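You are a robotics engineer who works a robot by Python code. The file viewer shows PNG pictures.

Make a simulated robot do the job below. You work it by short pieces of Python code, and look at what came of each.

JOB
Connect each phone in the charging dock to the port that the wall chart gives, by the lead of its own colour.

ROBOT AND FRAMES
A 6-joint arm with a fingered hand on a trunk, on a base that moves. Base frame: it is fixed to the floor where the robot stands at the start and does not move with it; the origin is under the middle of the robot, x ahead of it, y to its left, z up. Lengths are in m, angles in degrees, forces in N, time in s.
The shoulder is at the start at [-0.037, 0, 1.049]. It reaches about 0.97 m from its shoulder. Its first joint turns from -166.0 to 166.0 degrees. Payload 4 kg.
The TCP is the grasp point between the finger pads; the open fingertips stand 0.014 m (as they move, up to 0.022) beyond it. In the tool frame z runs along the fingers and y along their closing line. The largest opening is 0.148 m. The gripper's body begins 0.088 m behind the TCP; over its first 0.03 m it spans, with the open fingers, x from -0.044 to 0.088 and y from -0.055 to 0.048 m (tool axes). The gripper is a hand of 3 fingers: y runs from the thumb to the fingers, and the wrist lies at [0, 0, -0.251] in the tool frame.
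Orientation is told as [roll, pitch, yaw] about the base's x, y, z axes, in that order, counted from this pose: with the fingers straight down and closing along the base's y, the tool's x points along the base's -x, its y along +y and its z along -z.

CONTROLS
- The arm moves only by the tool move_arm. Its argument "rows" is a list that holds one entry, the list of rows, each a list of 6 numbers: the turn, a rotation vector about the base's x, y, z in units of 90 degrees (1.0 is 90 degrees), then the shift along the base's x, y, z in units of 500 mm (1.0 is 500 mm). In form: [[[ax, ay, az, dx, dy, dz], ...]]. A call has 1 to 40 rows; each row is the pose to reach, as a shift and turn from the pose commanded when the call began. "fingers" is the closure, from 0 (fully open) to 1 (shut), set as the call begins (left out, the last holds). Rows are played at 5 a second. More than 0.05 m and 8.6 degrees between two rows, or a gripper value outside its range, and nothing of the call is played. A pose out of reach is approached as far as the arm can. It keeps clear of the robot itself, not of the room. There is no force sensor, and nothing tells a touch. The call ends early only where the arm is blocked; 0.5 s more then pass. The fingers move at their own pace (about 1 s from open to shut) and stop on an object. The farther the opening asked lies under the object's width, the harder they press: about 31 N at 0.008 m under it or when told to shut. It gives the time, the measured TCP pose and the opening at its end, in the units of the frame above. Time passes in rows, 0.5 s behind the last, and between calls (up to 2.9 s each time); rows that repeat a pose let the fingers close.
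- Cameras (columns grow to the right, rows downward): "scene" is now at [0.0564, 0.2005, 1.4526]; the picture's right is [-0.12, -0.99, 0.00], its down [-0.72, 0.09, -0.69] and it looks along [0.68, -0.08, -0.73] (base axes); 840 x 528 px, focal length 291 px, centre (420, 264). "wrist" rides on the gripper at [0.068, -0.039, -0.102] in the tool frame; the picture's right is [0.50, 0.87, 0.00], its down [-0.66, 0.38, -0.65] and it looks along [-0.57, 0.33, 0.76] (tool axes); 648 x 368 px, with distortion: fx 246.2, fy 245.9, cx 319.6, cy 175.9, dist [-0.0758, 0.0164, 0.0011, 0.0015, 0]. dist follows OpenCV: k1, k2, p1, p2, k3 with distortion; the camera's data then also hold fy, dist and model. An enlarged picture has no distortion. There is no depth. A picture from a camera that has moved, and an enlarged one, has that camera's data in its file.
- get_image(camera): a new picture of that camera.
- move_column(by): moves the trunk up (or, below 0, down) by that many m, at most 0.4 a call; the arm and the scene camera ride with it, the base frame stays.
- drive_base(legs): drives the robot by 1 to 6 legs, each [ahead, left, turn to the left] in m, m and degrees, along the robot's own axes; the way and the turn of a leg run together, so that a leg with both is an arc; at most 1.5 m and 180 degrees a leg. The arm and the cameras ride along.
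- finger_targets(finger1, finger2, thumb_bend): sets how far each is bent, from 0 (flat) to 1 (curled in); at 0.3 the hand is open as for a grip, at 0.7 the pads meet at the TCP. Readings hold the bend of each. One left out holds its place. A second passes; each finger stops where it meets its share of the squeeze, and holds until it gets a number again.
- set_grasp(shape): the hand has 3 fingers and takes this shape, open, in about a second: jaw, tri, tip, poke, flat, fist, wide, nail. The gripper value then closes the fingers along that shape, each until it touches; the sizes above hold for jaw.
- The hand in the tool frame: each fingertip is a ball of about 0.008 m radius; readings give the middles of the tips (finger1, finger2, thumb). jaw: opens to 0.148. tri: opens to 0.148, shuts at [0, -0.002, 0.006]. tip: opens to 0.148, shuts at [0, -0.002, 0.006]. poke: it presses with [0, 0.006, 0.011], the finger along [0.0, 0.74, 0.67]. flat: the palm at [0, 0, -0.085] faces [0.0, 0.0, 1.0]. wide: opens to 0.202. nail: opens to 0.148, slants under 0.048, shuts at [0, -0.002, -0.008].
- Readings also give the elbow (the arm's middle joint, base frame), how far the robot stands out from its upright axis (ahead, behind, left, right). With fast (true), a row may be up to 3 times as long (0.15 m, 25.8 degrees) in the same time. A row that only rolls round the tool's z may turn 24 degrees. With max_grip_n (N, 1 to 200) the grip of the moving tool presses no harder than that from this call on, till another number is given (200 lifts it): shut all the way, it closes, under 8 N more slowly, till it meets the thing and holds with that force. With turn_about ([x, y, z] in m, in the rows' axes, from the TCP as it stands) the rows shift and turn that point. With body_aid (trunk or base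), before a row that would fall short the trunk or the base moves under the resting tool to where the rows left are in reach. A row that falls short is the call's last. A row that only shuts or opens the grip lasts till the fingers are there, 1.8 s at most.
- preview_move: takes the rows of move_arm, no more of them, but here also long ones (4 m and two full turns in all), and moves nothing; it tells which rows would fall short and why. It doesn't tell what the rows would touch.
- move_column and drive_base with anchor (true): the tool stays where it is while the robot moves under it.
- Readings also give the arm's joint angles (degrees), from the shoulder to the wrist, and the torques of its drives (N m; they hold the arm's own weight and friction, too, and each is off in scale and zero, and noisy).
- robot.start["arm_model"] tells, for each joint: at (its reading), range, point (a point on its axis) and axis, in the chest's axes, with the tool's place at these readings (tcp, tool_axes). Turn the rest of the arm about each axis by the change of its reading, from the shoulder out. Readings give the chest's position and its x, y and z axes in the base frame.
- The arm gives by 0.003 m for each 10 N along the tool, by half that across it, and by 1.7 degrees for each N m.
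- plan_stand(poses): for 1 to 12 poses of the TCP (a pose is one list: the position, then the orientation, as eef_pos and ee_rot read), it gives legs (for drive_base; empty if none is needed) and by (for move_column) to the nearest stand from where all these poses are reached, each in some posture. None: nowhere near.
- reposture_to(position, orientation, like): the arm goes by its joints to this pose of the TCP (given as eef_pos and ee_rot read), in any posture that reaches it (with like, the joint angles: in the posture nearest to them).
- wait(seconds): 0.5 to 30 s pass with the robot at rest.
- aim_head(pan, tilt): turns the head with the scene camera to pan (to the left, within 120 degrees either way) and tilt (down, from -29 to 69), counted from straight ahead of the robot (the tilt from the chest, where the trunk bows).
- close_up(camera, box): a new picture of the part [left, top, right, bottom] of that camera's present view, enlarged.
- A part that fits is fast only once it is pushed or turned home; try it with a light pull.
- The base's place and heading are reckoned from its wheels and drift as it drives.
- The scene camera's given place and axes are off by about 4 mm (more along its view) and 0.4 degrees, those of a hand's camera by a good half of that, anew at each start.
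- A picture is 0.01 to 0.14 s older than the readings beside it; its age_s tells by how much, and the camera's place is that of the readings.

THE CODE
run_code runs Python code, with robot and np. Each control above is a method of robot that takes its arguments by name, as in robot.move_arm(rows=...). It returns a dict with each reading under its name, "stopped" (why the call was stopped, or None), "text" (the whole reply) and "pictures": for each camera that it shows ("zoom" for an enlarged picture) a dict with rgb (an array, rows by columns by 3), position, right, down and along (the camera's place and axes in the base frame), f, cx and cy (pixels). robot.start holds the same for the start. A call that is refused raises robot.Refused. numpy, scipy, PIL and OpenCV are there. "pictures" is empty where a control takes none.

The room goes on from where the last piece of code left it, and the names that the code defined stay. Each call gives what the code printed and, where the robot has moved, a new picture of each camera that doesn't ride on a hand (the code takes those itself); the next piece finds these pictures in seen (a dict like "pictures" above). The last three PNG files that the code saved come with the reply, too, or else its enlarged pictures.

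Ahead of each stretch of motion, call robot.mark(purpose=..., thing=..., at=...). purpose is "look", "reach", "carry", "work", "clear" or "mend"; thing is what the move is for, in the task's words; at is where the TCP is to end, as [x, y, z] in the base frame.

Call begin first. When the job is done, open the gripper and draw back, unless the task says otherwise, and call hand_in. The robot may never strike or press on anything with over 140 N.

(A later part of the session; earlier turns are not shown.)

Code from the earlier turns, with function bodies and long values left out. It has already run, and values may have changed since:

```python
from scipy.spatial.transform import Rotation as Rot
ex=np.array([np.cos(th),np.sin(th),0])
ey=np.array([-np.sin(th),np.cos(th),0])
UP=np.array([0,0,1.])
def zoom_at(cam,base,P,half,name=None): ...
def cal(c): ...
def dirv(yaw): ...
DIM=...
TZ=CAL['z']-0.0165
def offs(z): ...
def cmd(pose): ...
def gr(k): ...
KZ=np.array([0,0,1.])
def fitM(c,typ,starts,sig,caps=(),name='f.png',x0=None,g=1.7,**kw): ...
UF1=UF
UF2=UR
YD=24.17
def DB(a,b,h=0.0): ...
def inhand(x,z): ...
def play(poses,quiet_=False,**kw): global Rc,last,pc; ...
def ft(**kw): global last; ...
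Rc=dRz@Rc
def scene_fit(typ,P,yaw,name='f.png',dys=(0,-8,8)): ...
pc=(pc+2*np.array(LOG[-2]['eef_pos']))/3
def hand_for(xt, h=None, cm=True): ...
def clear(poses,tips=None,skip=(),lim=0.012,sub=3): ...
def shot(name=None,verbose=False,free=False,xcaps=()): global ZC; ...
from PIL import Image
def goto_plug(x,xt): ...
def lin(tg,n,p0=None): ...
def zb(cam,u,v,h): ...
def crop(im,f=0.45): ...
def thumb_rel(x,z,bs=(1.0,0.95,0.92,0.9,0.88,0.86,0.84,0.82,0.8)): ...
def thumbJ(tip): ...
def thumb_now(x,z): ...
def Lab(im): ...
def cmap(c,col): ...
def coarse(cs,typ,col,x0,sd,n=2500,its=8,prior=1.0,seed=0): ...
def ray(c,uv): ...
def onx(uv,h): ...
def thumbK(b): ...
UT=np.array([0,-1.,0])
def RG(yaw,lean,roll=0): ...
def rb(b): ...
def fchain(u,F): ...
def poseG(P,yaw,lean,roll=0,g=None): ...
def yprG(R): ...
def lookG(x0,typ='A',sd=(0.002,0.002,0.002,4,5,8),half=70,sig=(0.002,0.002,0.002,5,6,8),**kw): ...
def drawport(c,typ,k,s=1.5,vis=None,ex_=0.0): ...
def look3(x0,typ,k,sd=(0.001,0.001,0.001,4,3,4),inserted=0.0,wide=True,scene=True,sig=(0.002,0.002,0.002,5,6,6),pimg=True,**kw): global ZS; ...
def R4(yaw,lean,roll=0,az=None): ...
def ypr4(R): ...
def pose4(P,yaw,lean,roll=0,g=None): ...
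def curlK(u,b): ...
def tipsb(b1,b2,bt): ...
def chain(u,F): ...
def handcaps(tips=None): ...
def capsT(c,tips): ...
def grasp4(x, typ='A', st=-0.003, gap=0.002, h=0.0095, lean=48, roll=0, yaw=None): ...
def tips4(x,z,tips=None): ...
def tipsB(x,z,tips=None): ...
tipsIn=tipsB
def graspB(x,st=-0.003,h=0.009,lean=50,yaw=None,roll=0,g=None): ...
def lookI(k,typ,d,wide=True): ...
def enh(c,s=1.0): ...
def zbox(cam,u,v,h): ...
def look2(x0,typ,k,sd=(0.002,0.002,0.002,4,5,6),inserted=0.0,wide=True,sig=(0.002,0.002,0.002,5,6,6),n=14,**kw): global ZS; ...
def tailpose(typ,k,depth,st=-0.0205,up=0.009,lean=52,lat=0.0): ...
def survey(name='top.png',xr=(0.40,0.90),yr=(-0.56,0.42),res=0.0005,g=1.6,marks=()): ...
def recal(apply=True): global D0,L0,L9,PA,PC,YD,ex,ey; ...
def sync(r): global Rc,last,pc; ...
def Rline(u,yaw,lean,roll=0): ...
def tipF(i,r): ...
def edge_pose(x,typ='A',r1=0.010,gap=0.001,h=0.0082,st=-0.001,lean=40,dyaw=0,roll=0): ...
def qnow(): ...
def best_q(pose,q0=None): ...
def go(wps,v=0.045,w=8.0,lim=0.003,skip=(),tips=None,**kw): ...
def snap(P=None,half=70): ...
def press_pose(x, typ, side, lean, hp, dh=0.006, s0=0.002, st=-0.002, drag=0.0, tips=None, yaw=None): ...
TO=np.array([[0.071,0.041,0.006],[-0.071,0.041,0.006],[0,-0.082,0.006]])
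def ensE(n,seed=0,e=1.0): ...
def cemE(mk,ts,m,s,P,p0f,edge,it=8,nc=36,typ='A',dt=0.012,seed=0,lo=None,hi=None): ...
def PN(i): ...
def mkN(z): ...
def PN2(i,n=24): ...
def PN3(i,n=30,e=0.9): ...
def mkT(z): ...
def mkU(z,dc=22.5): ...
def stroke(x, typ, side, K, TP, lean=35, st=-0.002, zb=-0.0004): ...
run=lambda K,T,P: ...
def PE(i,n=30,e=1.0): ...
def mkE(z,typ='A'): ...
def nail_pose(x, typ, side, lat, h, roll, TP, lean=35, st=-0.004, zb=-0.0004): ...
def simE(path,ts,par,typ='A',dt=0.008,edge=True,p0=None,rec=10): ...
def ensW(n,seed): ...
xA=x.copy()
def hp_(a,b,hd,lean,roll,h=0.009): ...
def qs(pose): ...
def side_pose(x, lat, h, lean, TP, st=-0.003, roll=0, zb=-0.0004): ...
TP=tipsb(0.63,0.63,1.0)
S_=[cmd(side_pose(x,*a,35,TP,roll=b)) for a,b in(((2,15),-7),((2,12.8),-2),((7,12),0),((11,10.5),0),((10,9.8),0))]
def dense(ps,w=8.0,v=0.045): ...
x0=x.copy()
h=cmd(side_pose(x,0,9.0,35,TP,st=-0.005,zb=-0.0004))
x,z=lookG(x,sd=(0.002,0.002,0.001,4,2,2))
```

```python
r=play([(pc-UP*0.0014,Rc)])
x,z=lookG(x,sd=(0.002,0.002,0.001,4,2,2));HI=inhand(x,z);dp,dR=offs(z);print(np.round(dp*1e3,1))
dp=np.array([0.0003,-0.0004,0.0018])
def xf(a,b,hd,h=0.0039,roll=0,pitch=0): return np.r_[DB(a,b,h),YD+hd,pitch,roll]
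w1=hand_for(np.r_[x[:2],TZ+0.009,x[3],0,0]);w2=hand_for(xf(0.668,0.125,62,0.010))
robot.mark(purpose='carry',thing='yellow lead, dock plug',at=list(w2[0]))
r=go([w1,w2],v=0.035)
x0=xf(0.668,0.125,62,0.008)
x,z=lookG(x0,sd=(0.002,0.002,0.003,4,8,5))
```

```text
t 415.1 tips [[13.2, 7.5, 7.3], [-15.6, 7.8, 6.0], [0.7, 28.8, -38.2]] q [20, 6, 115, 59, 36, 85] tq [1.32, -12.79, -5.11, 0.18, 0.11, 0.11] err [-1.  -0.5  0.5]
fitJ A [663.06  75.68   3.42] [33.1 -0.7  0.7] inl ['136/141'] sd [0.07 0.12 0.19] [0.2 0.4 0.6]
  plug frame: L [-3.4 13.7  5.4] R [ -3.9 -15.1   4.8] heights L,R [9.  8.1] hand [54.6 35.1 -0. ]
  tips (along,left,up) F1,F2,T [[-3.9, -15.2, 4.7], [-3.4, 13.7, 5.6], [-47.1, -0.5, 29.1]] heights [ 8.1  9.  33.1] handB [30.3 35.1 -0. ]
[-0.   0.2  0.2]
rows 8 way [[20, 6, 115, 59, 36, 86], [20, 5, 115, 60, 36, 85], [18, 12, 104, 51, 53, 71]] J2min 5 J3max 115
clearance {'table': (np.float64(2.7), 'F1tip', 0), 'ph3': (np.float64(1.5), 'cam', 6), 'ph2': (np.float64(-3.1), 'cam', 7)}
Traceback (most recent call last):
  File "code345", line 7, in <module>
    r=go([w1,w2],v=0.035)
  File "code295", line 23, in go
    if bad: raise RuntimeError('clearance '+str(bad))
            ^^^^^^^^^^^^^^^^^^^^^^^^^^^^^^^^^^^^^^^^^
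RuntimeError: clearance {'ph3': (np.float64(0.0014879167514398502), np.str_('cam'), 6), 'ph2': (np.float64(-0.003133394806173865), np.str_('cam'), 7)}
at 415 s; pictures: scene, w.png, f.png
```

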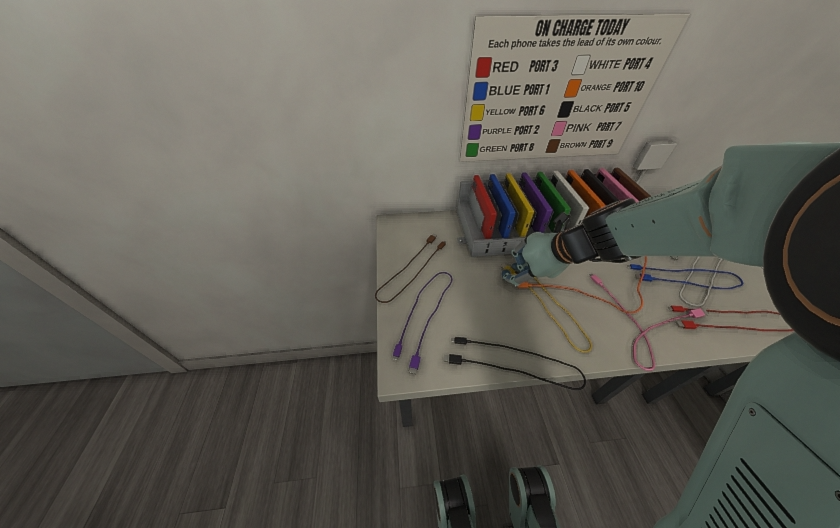

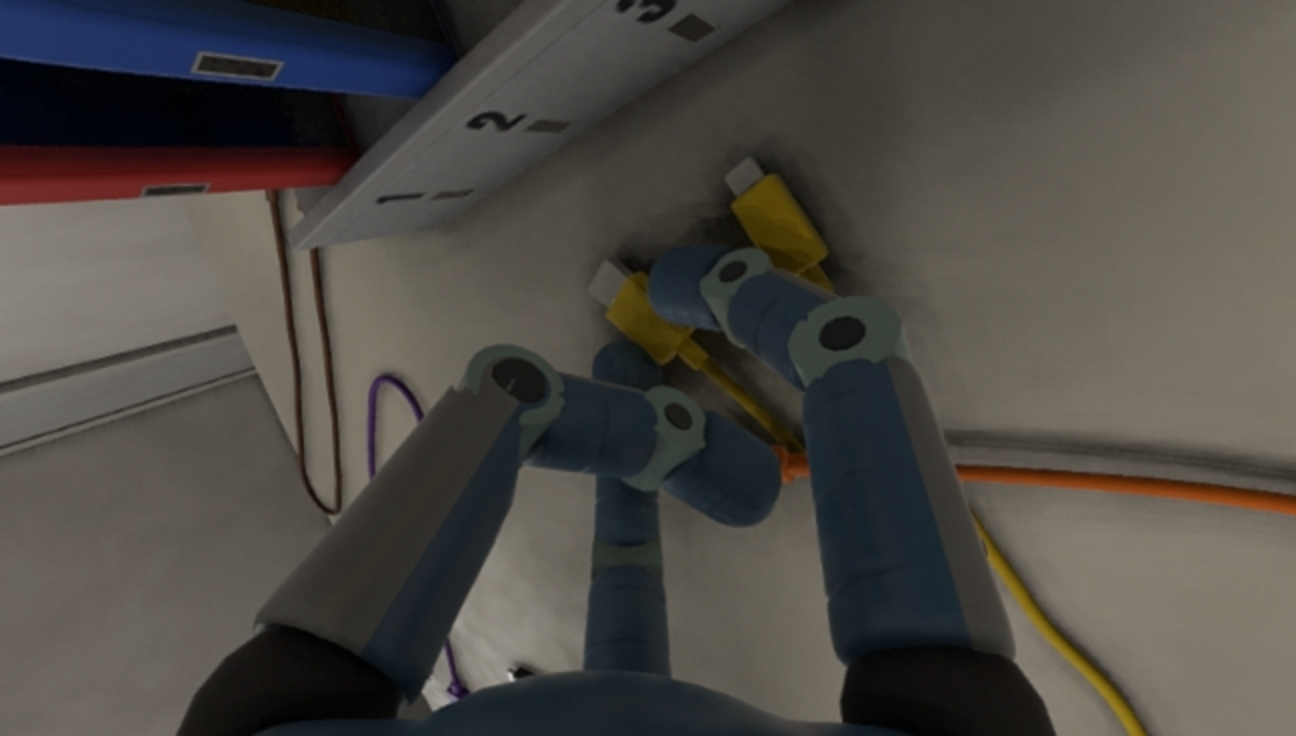

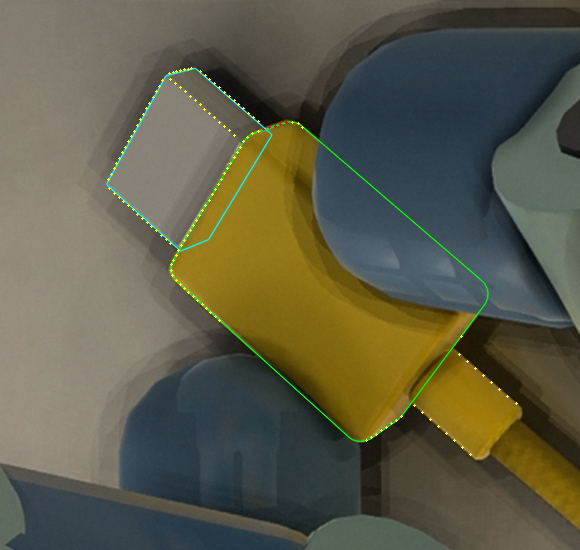

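```python
w2=hand_for(xf(0.642,0.135,65,0.010))
robot.mark(purpose='carry',thing='yellow lead, dock plug',at=list(w2[0]))
r=go([w1,w2],v=0.035)
x0=xf(0.642,0.135,65,0.008)
x,z=lookG(x0,sd=(0.002,0.002,0.003,4,8,5))
```

```text
rows 8 way [[20, 6, 115, 59, 36, 86], [20, 5, 115, 60, 36, 85], [18, 9, 108, 51, 54, 68]] J2min 5 J3max 115
clearance {'table': (np.float64(2.7), 'F1tip', 0)}
t 417.2 tips [[11.6, 8.4, 6.6], [-15.5, 8.9, 6.5], [0.7, 28.8, -38.2]] q [18, 9, 108, 51, 53, 68] tq [2.38, -16.5, -6.76, 0.74, 0.24, 0.18] err [1.5 1.5 0.2]
no ports in view
fitJ A [647.45 130.99  -2.93] [64.6  8.1 -1.3] inl ['11/65'] sd [0.8  0.54 1.38] [2.3 4.4 6. ]
  plug frame: L [ 1.7 18.5 18.6] R [ 1.  -8.6 18.7] heights L,R [15.3 15.9] hand [86.4 35.7 -0.7]
  tips (along,left,up) F1,F2,T [[1.0, -8.2, 18.8], [1.7, 18.9, 18.2], [-37.2, 4.9, 48.9]] heights [15.9 15.3 40.2] handB [62.1 35.7 -0.7]
at 417 s; pictures: scene, w.png, f.png
```

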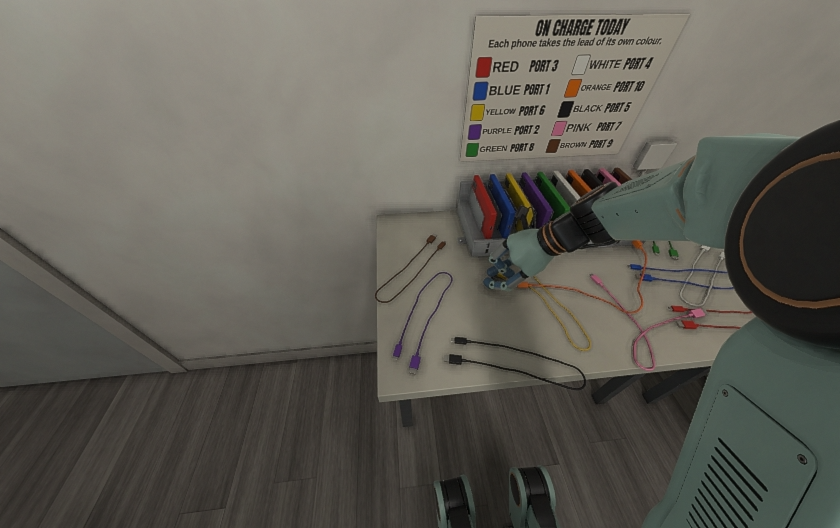

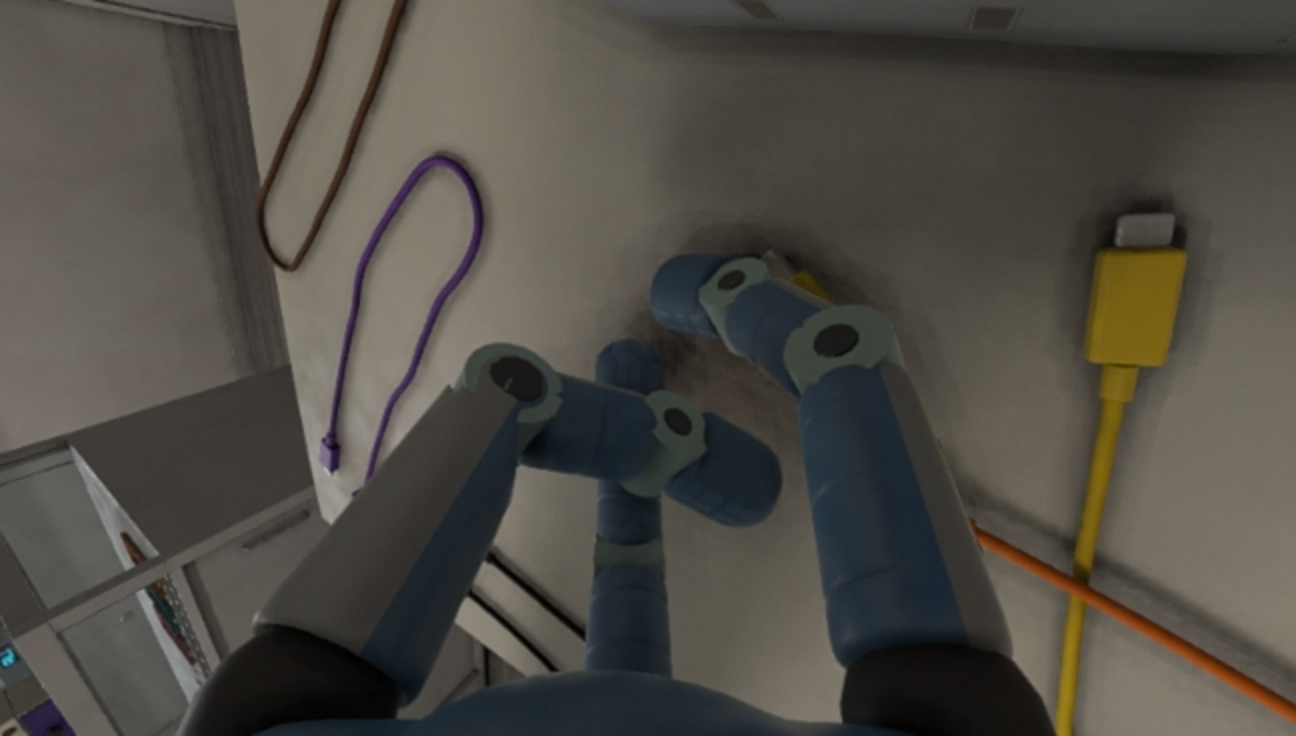

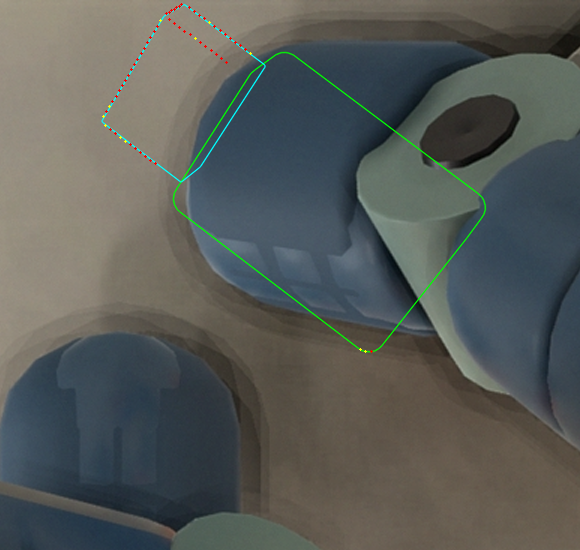

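```python
robot.mark(purpose='mend',thing='yellow lead, dock plug',at=list(pc+UP*0.04))
def Rv(hd,lean=0,roll=0):
    # tool x along the heading, thumb on the left; lean back about y, roll to the right about the heading
    return RG(YD+hd,lean,roll)
print(np.round(Rv(55),2))
for hd in (55,235):
    h=(DB(0.625,0.135,0.055),Rv(hd));print(qs(h));clear([h],TO,sub=1,lim=0.03)
    TN=np.array([[0.0188,0.0113,-0.0075],[-0.019,0.0112,-0.0075],[0,-0.0239,-0.008]]);clear([(DB(0.655,0.112,0.001),Rv(hd))],TN,sub=1,lim=0.03)
print(qnow())
```

```text
[[ 0.19  0.98  0.  ]
 [ 0.98 -0.19  0.  ]
 [ 0.    0.   -1.  ]]
[[0, 8, 95, 0, 63, 36]]
clearance {'dock': (np.float64(18.2), 'F1tip', 0)}
clearance {'table': (np.float64(0.5), 'F1tip', 0), 'dock': (np.float64(4.0), 'F1p', 0), 'ph1': (np.float64(12.1), 'F1p', 0), 'ph2': (np.float64(23.9), 'body', 0)}
[[0, 8, 95, 0, 63, -144]]
clearance {'dock': (np.float64(17.9), 'Ttip', 0), 'ph2': (np.float64(25.0), 'Ttip', 0)}
clearance {'table': (np.float64(0.5), 'F1tip', 0), 'dock': (np.float64(7.6), 'Tp', 0), 'ph1': (np.float64(17.7), 'body', 0), 'ph2': (np.float64(14.1), 'Tp', 0)}
[ 17.8   9.3 108.4  51.3  53.4  67.7]
at 417 s; pictures: none, as the robot has not moved
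```

```python
h=(DB(0.62,0.135,0.055),Rv(55))
robot.mark(purpose='mend',thing='yellow lead, dock plug',at=list(h[0]))
r=go([(pc+UP*0.015,Rc),h])
last=robot.set_grasp(shape='nail');print(last['t'],last['bend'],last['fingertips'])
xs=scene_fit('A',DB(0.655,0.112,0.004),YD+52,dys=(0,-10,10))
z=snap(xs[:3])
```

```text
rows 20 way [[18, 9, 108, 51, 54, 68], [18, 8, 108, 50, 55, 70], [0, 7, 96, 0, 63, 36]] J2min 7 J3max 108
clearance {'table': (np.float64(9.8), 'F2tip', 0)}
t 421.8 tips [[11.6, 8.4, 6.6], [-15.5, 8.9, 6.5], [0.7, 28.8, -38.2]] q [0, 8, 96, 0, 63, 36] tq [0.81, -17.12, -7.8, 0.22, 0.11, 0.18] err [ 0.5  0.4 -1. ]
422.7 [0.31, 0.31, 0.34] [[0.0697, 0.0392, 0.0065], [-0.0696, 0.0399, 0.0071], [-0.0002, -0.0771, 0.0063]]
fit A [0.5439 0.3729 0.8029] [78.1  0.1 -0.2] inl 36/162 sc -66 sd [0.31 0.33 0.3 ] [1.1 1.  0.9] | others [(-95, 0), (-103, 0)]
Traceback (most recent call last):
  File "code348", line 6, in <module>
    z=snap(xs[:3])
  File "code304", line 2, in snap
    W,pv=shot(verbose=False);Image.fromarray(W['rgb']).resize((1296,736),Image.BICUBIC).save('w.png')
         ~~~~^^^^^^^^^^^^^^^
  File "code138", line 37, in edge_obs
    K,S_,T=np.array(K),np.array(S_),np.array(T);P=sil_pts(o,ht,hw,(K,S_),T);uv=proj(c,P);tg=proj(c,P+ex*0.001)-uv;tg/=np.linalg.norm(tg,axis=1)[:,None];n=np.c_[-tg[:,1],tg[:,0]]
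                                                                               ~~~~^^^^^
  File "code3", line 19, in proj
    P=np.atleast_2d(P);q=(P-np.array(c['position']))@axes(c).T
                          ~^~~~~~~~~~~~~~~~~~~~~~~~
ValueError: operands could not be broadcast together with shapes (1,0) (3,)
at 423 s; pictures: scene, f.png
```

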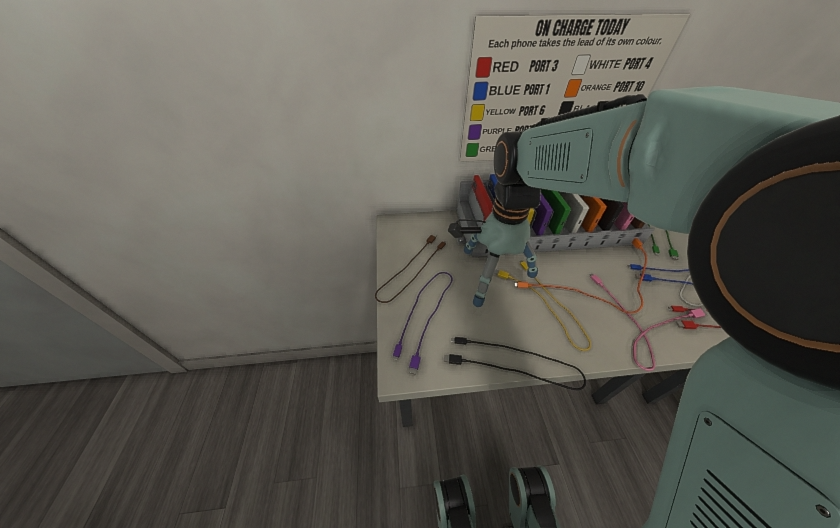

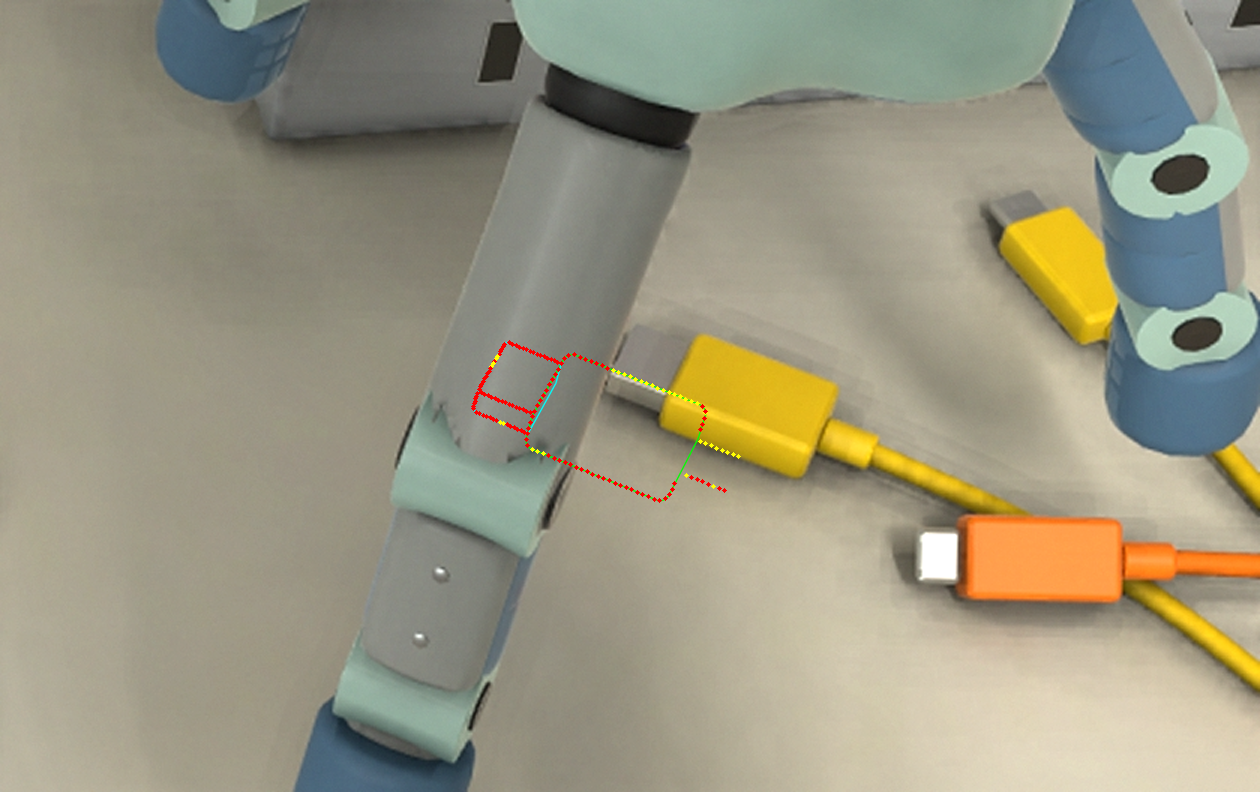

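```python
shot0=shot
def shot(name=None,verbose=False,**kw):
    try: return shot0(name=name,verbose=verbose,**kw)
    except Exception as e:
        return robot.get_image(camera='wrist')['pictures']['wrist'],np.zeros(6)
def sfind(col,typ,a,b,hd,roll=0,sd=(0.008,0.008,0.0004,12,1,2),half=42,name='f.png'):
    S=robot.get_image(camera='scene')['pictures']['scene'];Sc=cal(S);D=DIM[typ];x0=xf(a,b,hd,(D['W'] if roll else D['T'])/2-0.0002,roll)
    z=cal(zoom_at('scene',Sc,x0[:3],half));x1=coarse([z],typ,col,x0,sd,prior=0.3)
    x=fitM(z,typ,[x1,x1+[0,0,0,4,0,0],x1-[0,0,0,4,0,0]],(0.003,0.003,0.0003,8,1.5,3),rng=(10,6,3),name=name)[0];print(col,typ,np.round([x[:3]@ex*1e3,x[:3]@ey*1e3,(x[2]-TZ)*1e3,x[3]-YD,x[4],x[5]],1));return x
x=sfind('yellow','A',0.652,0.095,58)
h=(np.r_[x[:2],TZ+0.03]-Rv(x[3]-YD)@np.array([0,-0.006,0])-dirv(x[3])*0.0,Rv(x[3]-YD))
clear([h],TN,sub=1,lim=0.03);clear([(h[0]-UP*0.029,h[1])],TN,sub=1,lim=0.03)
```

```text
fit A [0.5548 0.3542 0.8028] [78.9 -0.2 -0.3] inl 140/161 sc 105 sd [0.28 0.05 0.29] [0.6 0.6 0.6] | others [(105, 0), (101, -1)]
yellow A [651.5  94.2   3.6  54.6  -0.2  -0.3]
clearance {'table': (np.float64(29.5), 'F1tip', 0), 'dock': (np.float64(14.2), 'F1m', 0), 'ph1': (np.float64(9.0), 'F1p', 0), 'ph2': (np.float64(23.3), 'F1p', 0)}
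clearance {'table': (np.float64(0.5), 'F1tip', 0), 'dock': (np.float64(2.5), 'F1p', 0), 'ph1': (np.float64(9.0), 'F1p', 0), 'ph2': (np.float64(16.9), 'body', 0)}
at 423 s; pictures: f.png
```

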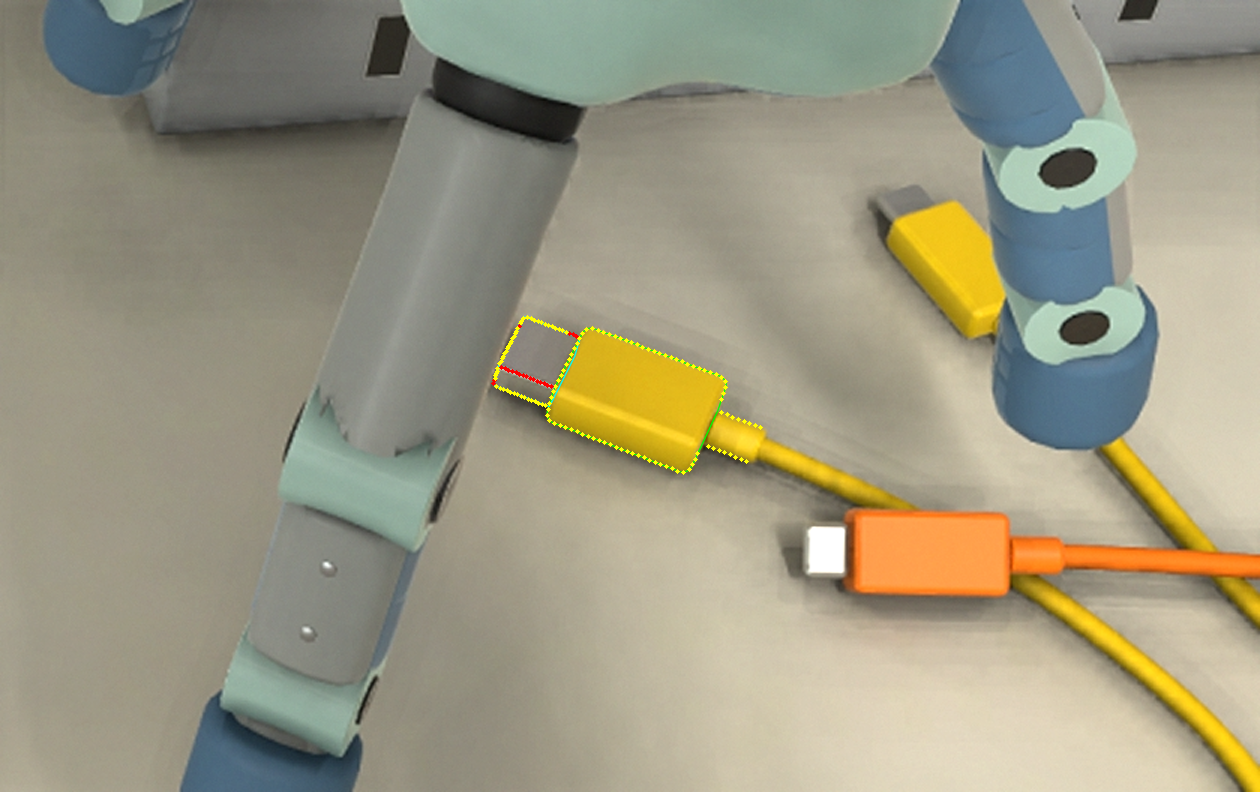

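```python
h1=(DB(0.628,0.115,0.04),Rv(x[3]-YD))
robot.mark(purpose='reach',thing='yellow lead, dock plug',at=list(h1[0]))
r=play([(pc,Rc)]*3+lin(h1,4),fingers=1-0.026/0.148,max_grip_n=20);print(r['opening'],r['bend'],r['shape'])
S=robot.get_image(camera='scene')['pictures']['scene'];Sc=cal(S)
zs=cal(zoom_at('scene',Sc,pc+UP*0.015,45));Image.fromarray(np.clip(zs['rgb']*1.5,0,255).astype(np.uint8)).resize((1260,792),Image.BICUBIC).save('s.png')
z=snap(pc,90)
```

```text
t 426.7 tips [[17.8, 9.9, -8.1], [-18.1, 10.3, -8.0], [0.8, -21.4, -8.3]] q [2, 10, 96, 1, 61, 33] tq [0.76, -18.04, -7.13, 0.04, 0.05, 0.18] err [ 0.4 -0.  -0.8]
0.0253 [0.68, 0.69, 0.56] nail
no ports in view
at 427 s; pictures: scene, s.png, w.png, z.png
```

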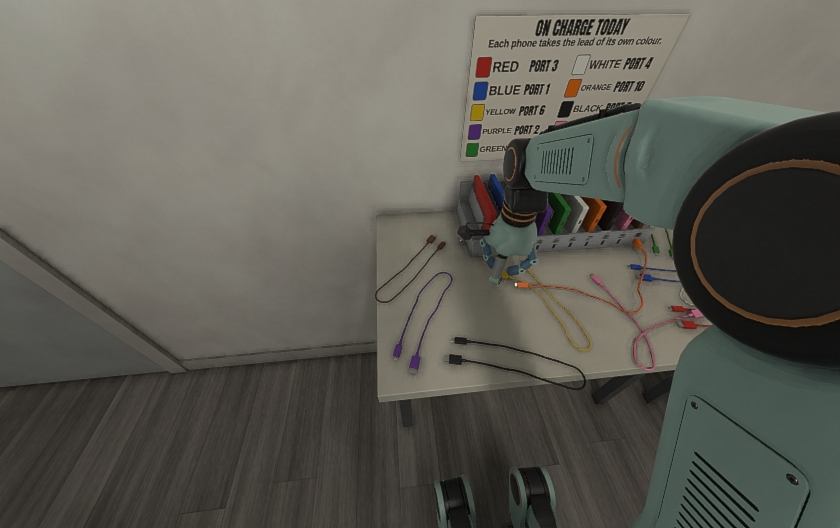

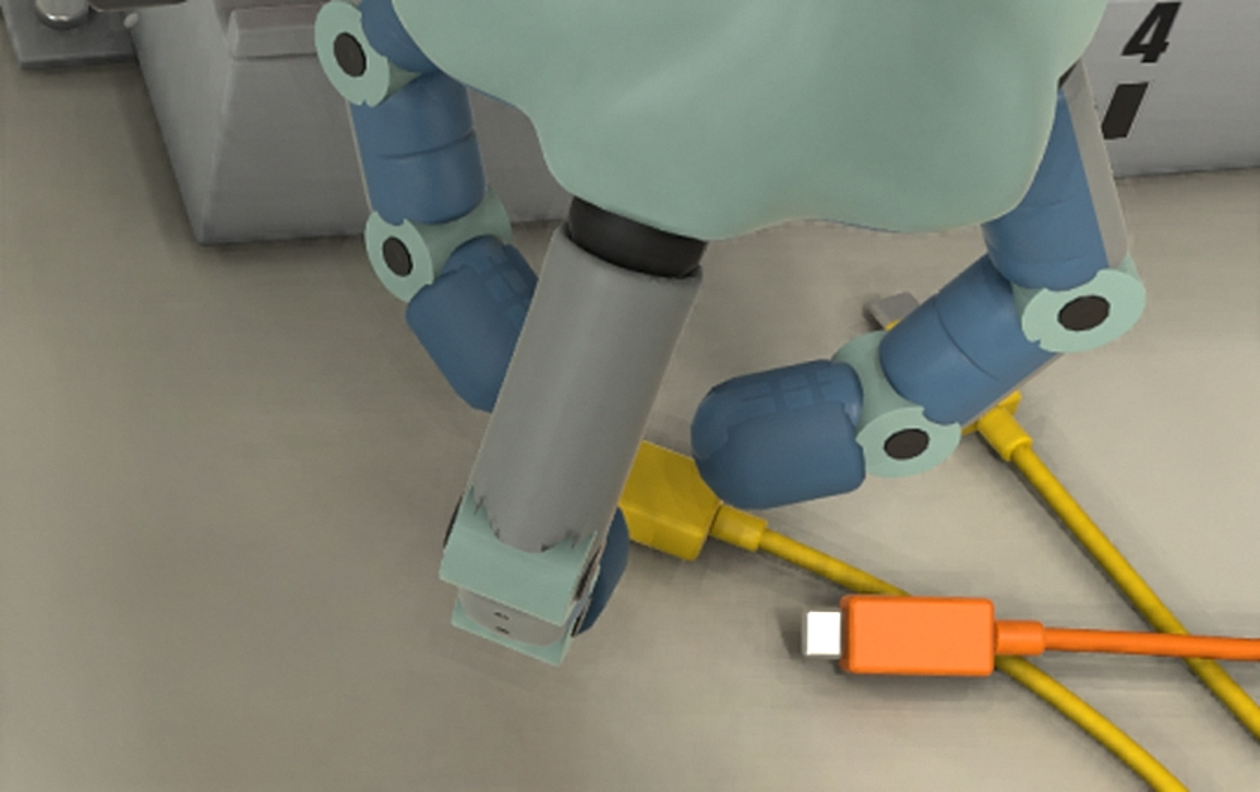

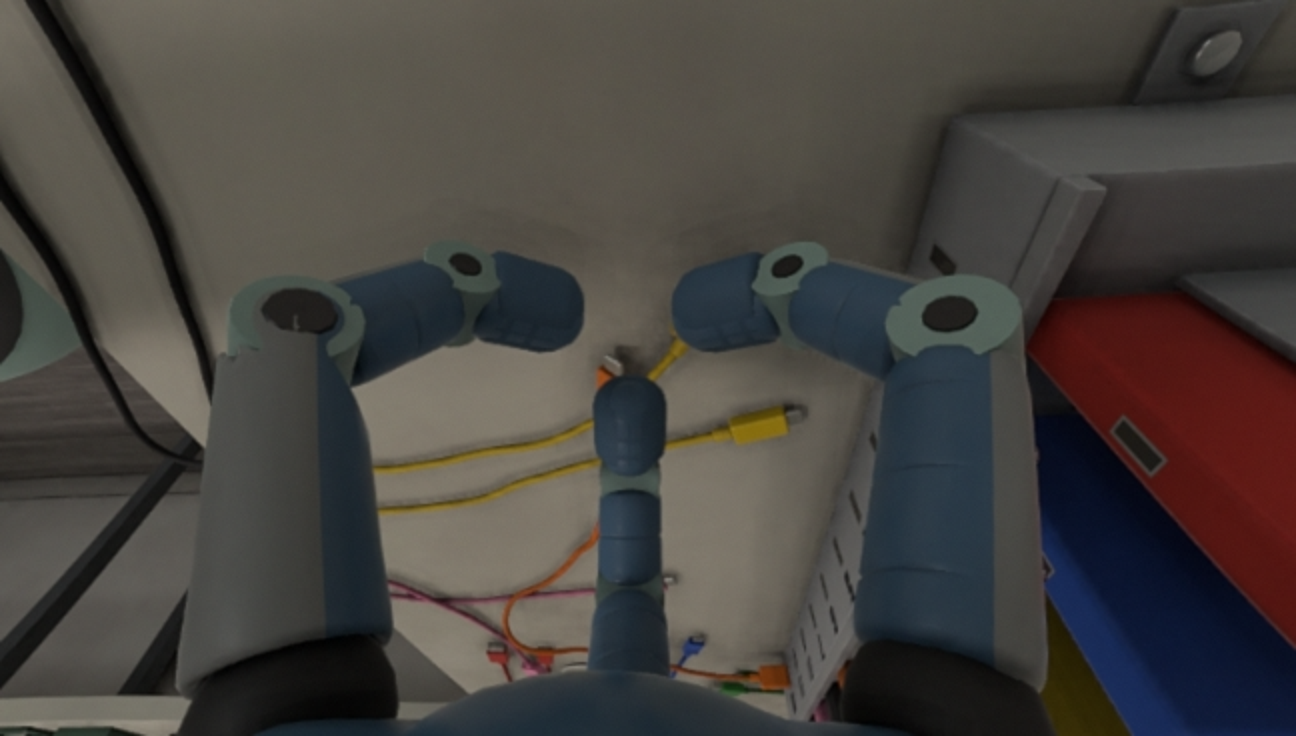

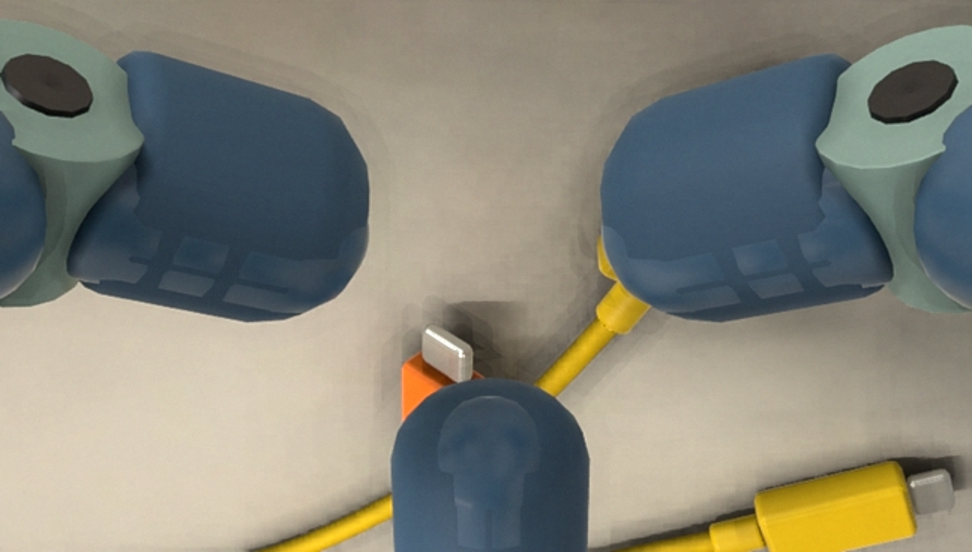

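```python
Rn=Rv(x[3]-YD+30);pn=np.r_[x[:2],TZ+0.004]+dirv(x[3])*0.011
hn=cmd((pn,Rn));TN=np.array([u*0.024+KZ*-0.008 for u in(UF1,UF2,UT)])
clear([hn],TN,sub=1,lim=0.03)
robot.mark(purpose='reach',thing='yellow lead, dock plug',at=list(hn[0]))
r=play(dense([(hn[0]+UP*0.02,hn[1]),(hn[0]+UP*0.008,hn[1]),hn]),fingers=1-0.033/0.148);print(r['opening'],r['bend'])
x,z=lookG(x,sd=(0.002,0.002,0.001,3,2,2))
```

```text
clearance {'table': (np.float64(5.8), 'F2tip', 0), 'dock': (np.float64(16.9), 'F1p', 0), 'ph1': (np.float64(15.5), 'body', 0), 'ph2': (np.float64(18.1), 'body', 0)}
t 428.3 tips [[20.0, 11.9, -7.9], [-20.6, 12.0, -9.0], [0.0, -24.0, -7.9]] q [4, 16, 92, 1, 59, 2] tq [1.3, -19.8, -7.07, 0.09, -0.01, 0.16] err [-0.4 -0.5 -0. ]
0.0313 [0.66, 0.66, 0.54]
fitJ A [652.06  94.28   3.06] [54.2 -0.8  0.7] inl ['178/201'] sd [0.12 0.11 0.2 ] [0.2 0.4 0.5]
  plug frame: L [  0.5 -19.8  10.3] R [35.5  0.9  9.6] heights L,R [13.1 12.2] hand [-161.     0.1   -0.3]
  tips (along,left,up) F1,F2,T [[35.5, 0.7, 9.6], [0.5, -20.0, 10.0], [-0.0, 21.5, 9.0]] heights [12.2 13.1 12.1] handB [-185.3    0.1   -0.3]
at 428 s; pictures: scene, w.png, f.png
```

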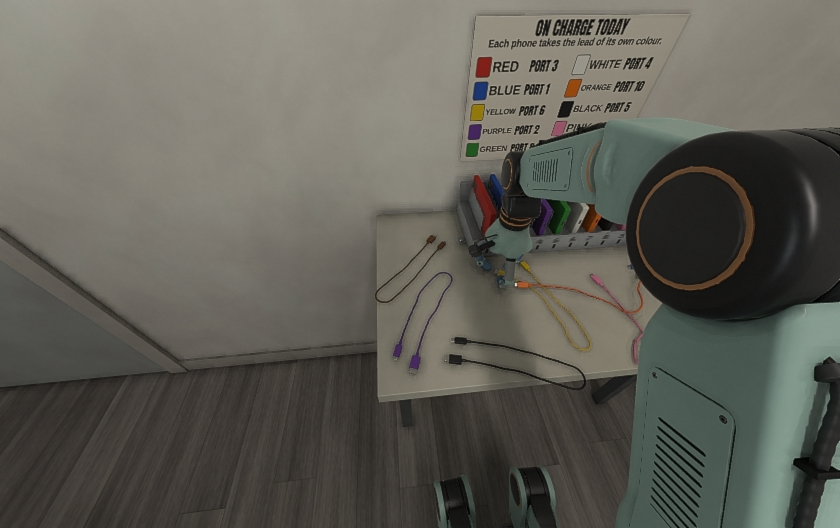

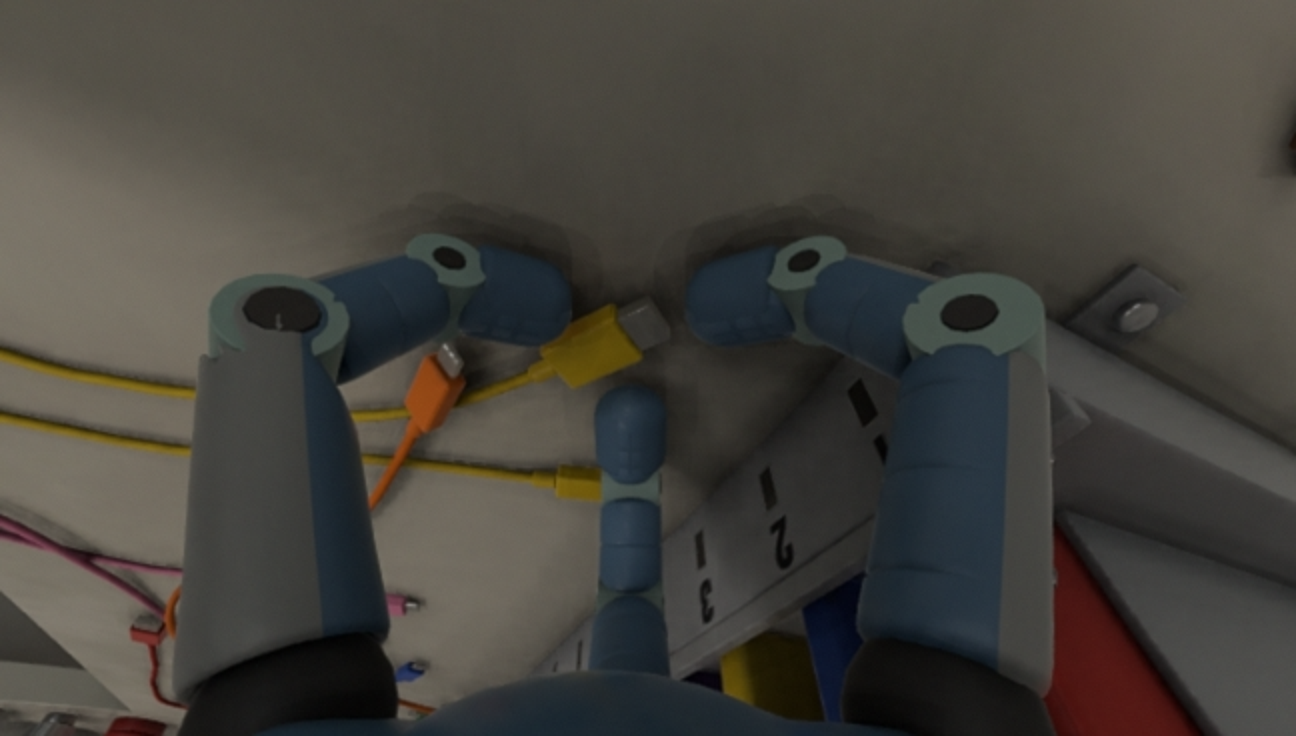

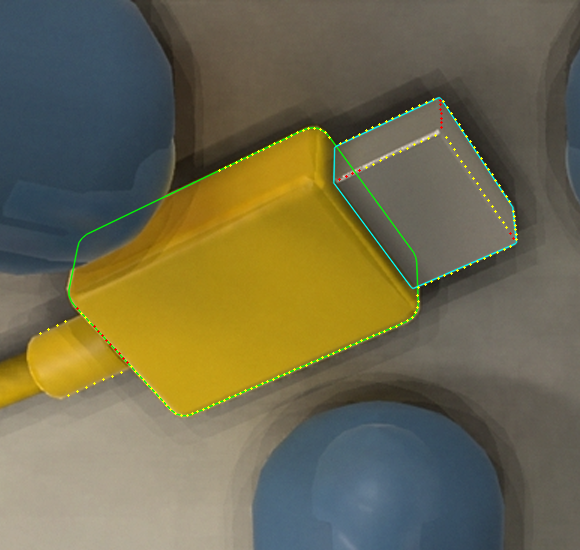

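```python
p0_=pc.copy()
r=play([(p0_-UP*0.003,Rc),(p0_-UP*0.0048,Rc)])
z=snap();tipsIn(x,z)
r=play([(pc,Rc)],fingers=1.0,max_grip_n=5);print(r['opening'],r['bend'])
x,z=lookG(x,sd=(0.002,0.002,0.001,5,4,6))
```

```text
t 428.9 tips [[20.0, 11.9, -7.9], [-20.6, 12.0, -9.0], [0.0, -24.0, -7.9]] q [4, 16, 92, 1, 58, 2] tq [1.06, -18.7, -6.71, 0.15, 0.04, 0.13] err [-1.3  0.2  0.5]
  tips (along,left,up) F1,F2,T [[35.0, 1.4, 5.1], [-0.0, -19.2, 5.6], [-0.4, 22.3, 4.6]] heights [7.6 8.7 7.6] handB [-185.5    0.1   -0.1]
t 430.0 tips [[11.7, 6.7, -9.9], [-13.9, 8.2, -9.4], [-0.3, -16.7, -8.2]] q [4, 16, 92, 1, 58, 2] tq [1.13, -19.25, -6.88, 0.14, 0.02, 0.13] err [-1.2  0.3  0.3]
0.0178 [0.72, 0.71, 0.58]
fitJ A [650.69  93.31   3.18] [55.1 -5.8  0.3] inl ['79/84'] sd [0.22 0.3  0.38] [0.5 0.8 0.8]
  plug frame: L [  4.6 -13.1   6.3] R [26.   0.8  8.9] heights L,R [8.9 9.5] hand [-161.1    0.1   -0.1]
  tips (along,left,up) F1,F2,T [[26.0, 0.7, 8.9], [4.6, -13.2, 6.2], [4.3, 15.2, 5.1]] heights [9.5 8.9 7.8] handB [-185.5    0.1   -0.1]
at 430 s; pictures: scene, z.png, w.png, f.png
```

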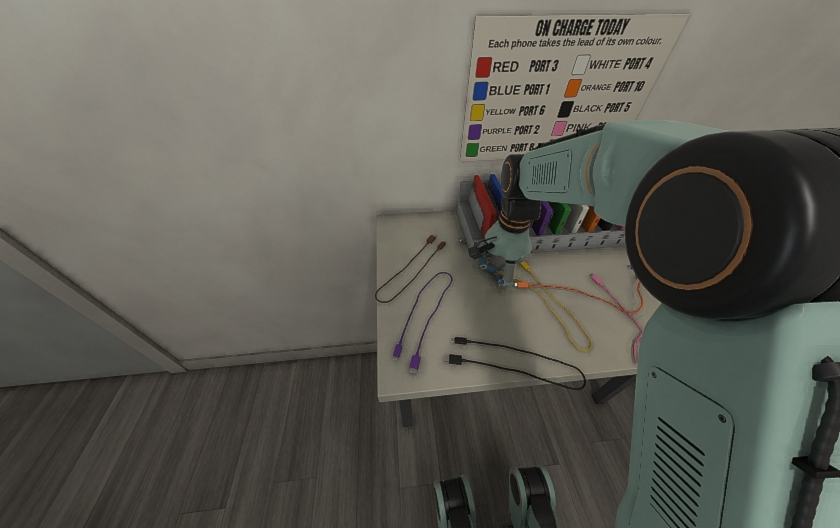

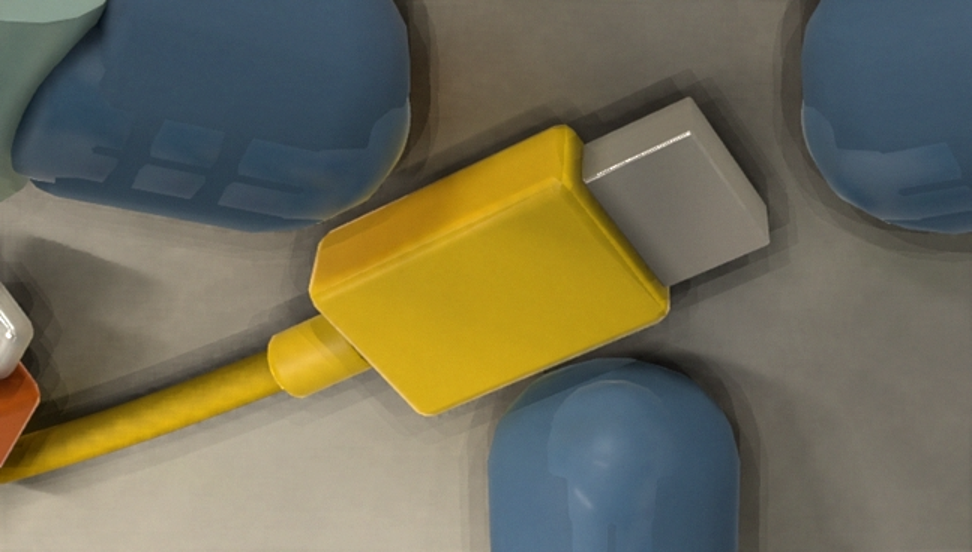

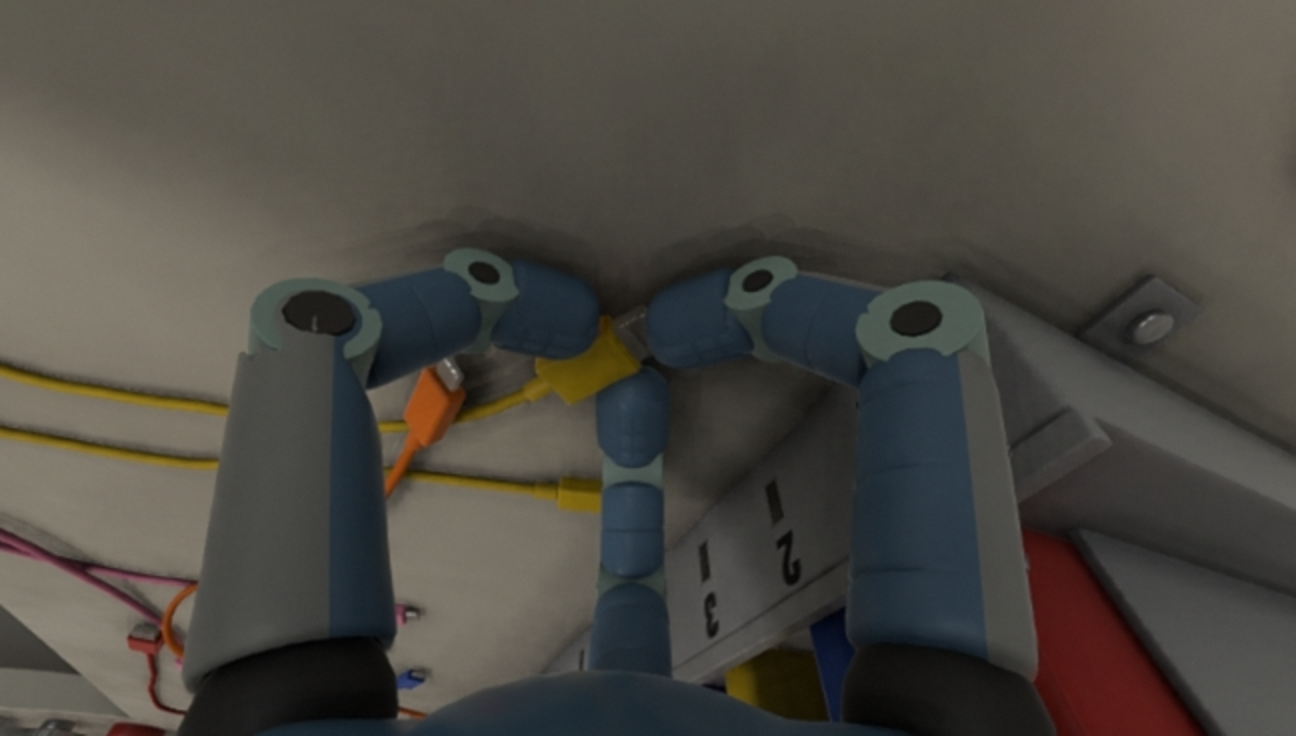

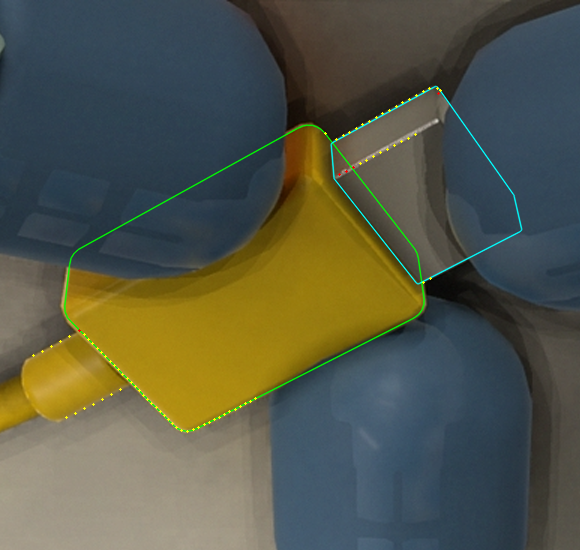

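```python
robot.mark(purpose='carry',thing='yellow lead, dock plug',at=list(pc+UP*0.012))
r=play([(pc+UP*0.006,Rc),(pc+UP*0.012,Rc)])
x0=x.copy();x0[2]+=0.008
x,z=lookG(x0,sd=(0.002,0.002,0.005,5,12,8),sig=(0.002,0.002,0.004,5,10,8))
```

```text
t 431.0 tips [[12.1, 7.8, -9.0], [-13.5, 8.8, -7.5], [-0.3, -16.7, -8.2]] q [4, 15, 92, 1, 60, 2] tq [1.37, -19.35, -7.46, 0.11, 0.12, 0.08] err [-0.4  0.6 -0.6]
fitJ A [650.96  92.9   13.98] [55.2 -5.9 -1.5] inl ['95/99'] sd [0.19 0.23 0.32] [0.3 0.6 0.6]
  plug frame: L [  5.6 -13.7   4.9] R [27.2 -0.5  9. ] heights L,R [18.6 20.2] hand [-161.3    0.1   -0.1]
  tips (along,left,up) F1,F2,T [[27.2, -0.2, 9.0], [5.6, -13.6, 5.2], [4.6, 15.1, 5.9]] heights [20.2 18.6 19.4] handB [-185.6    0.1   -0.1]
at 431 s; pictures: scene, w.png, f.png
```

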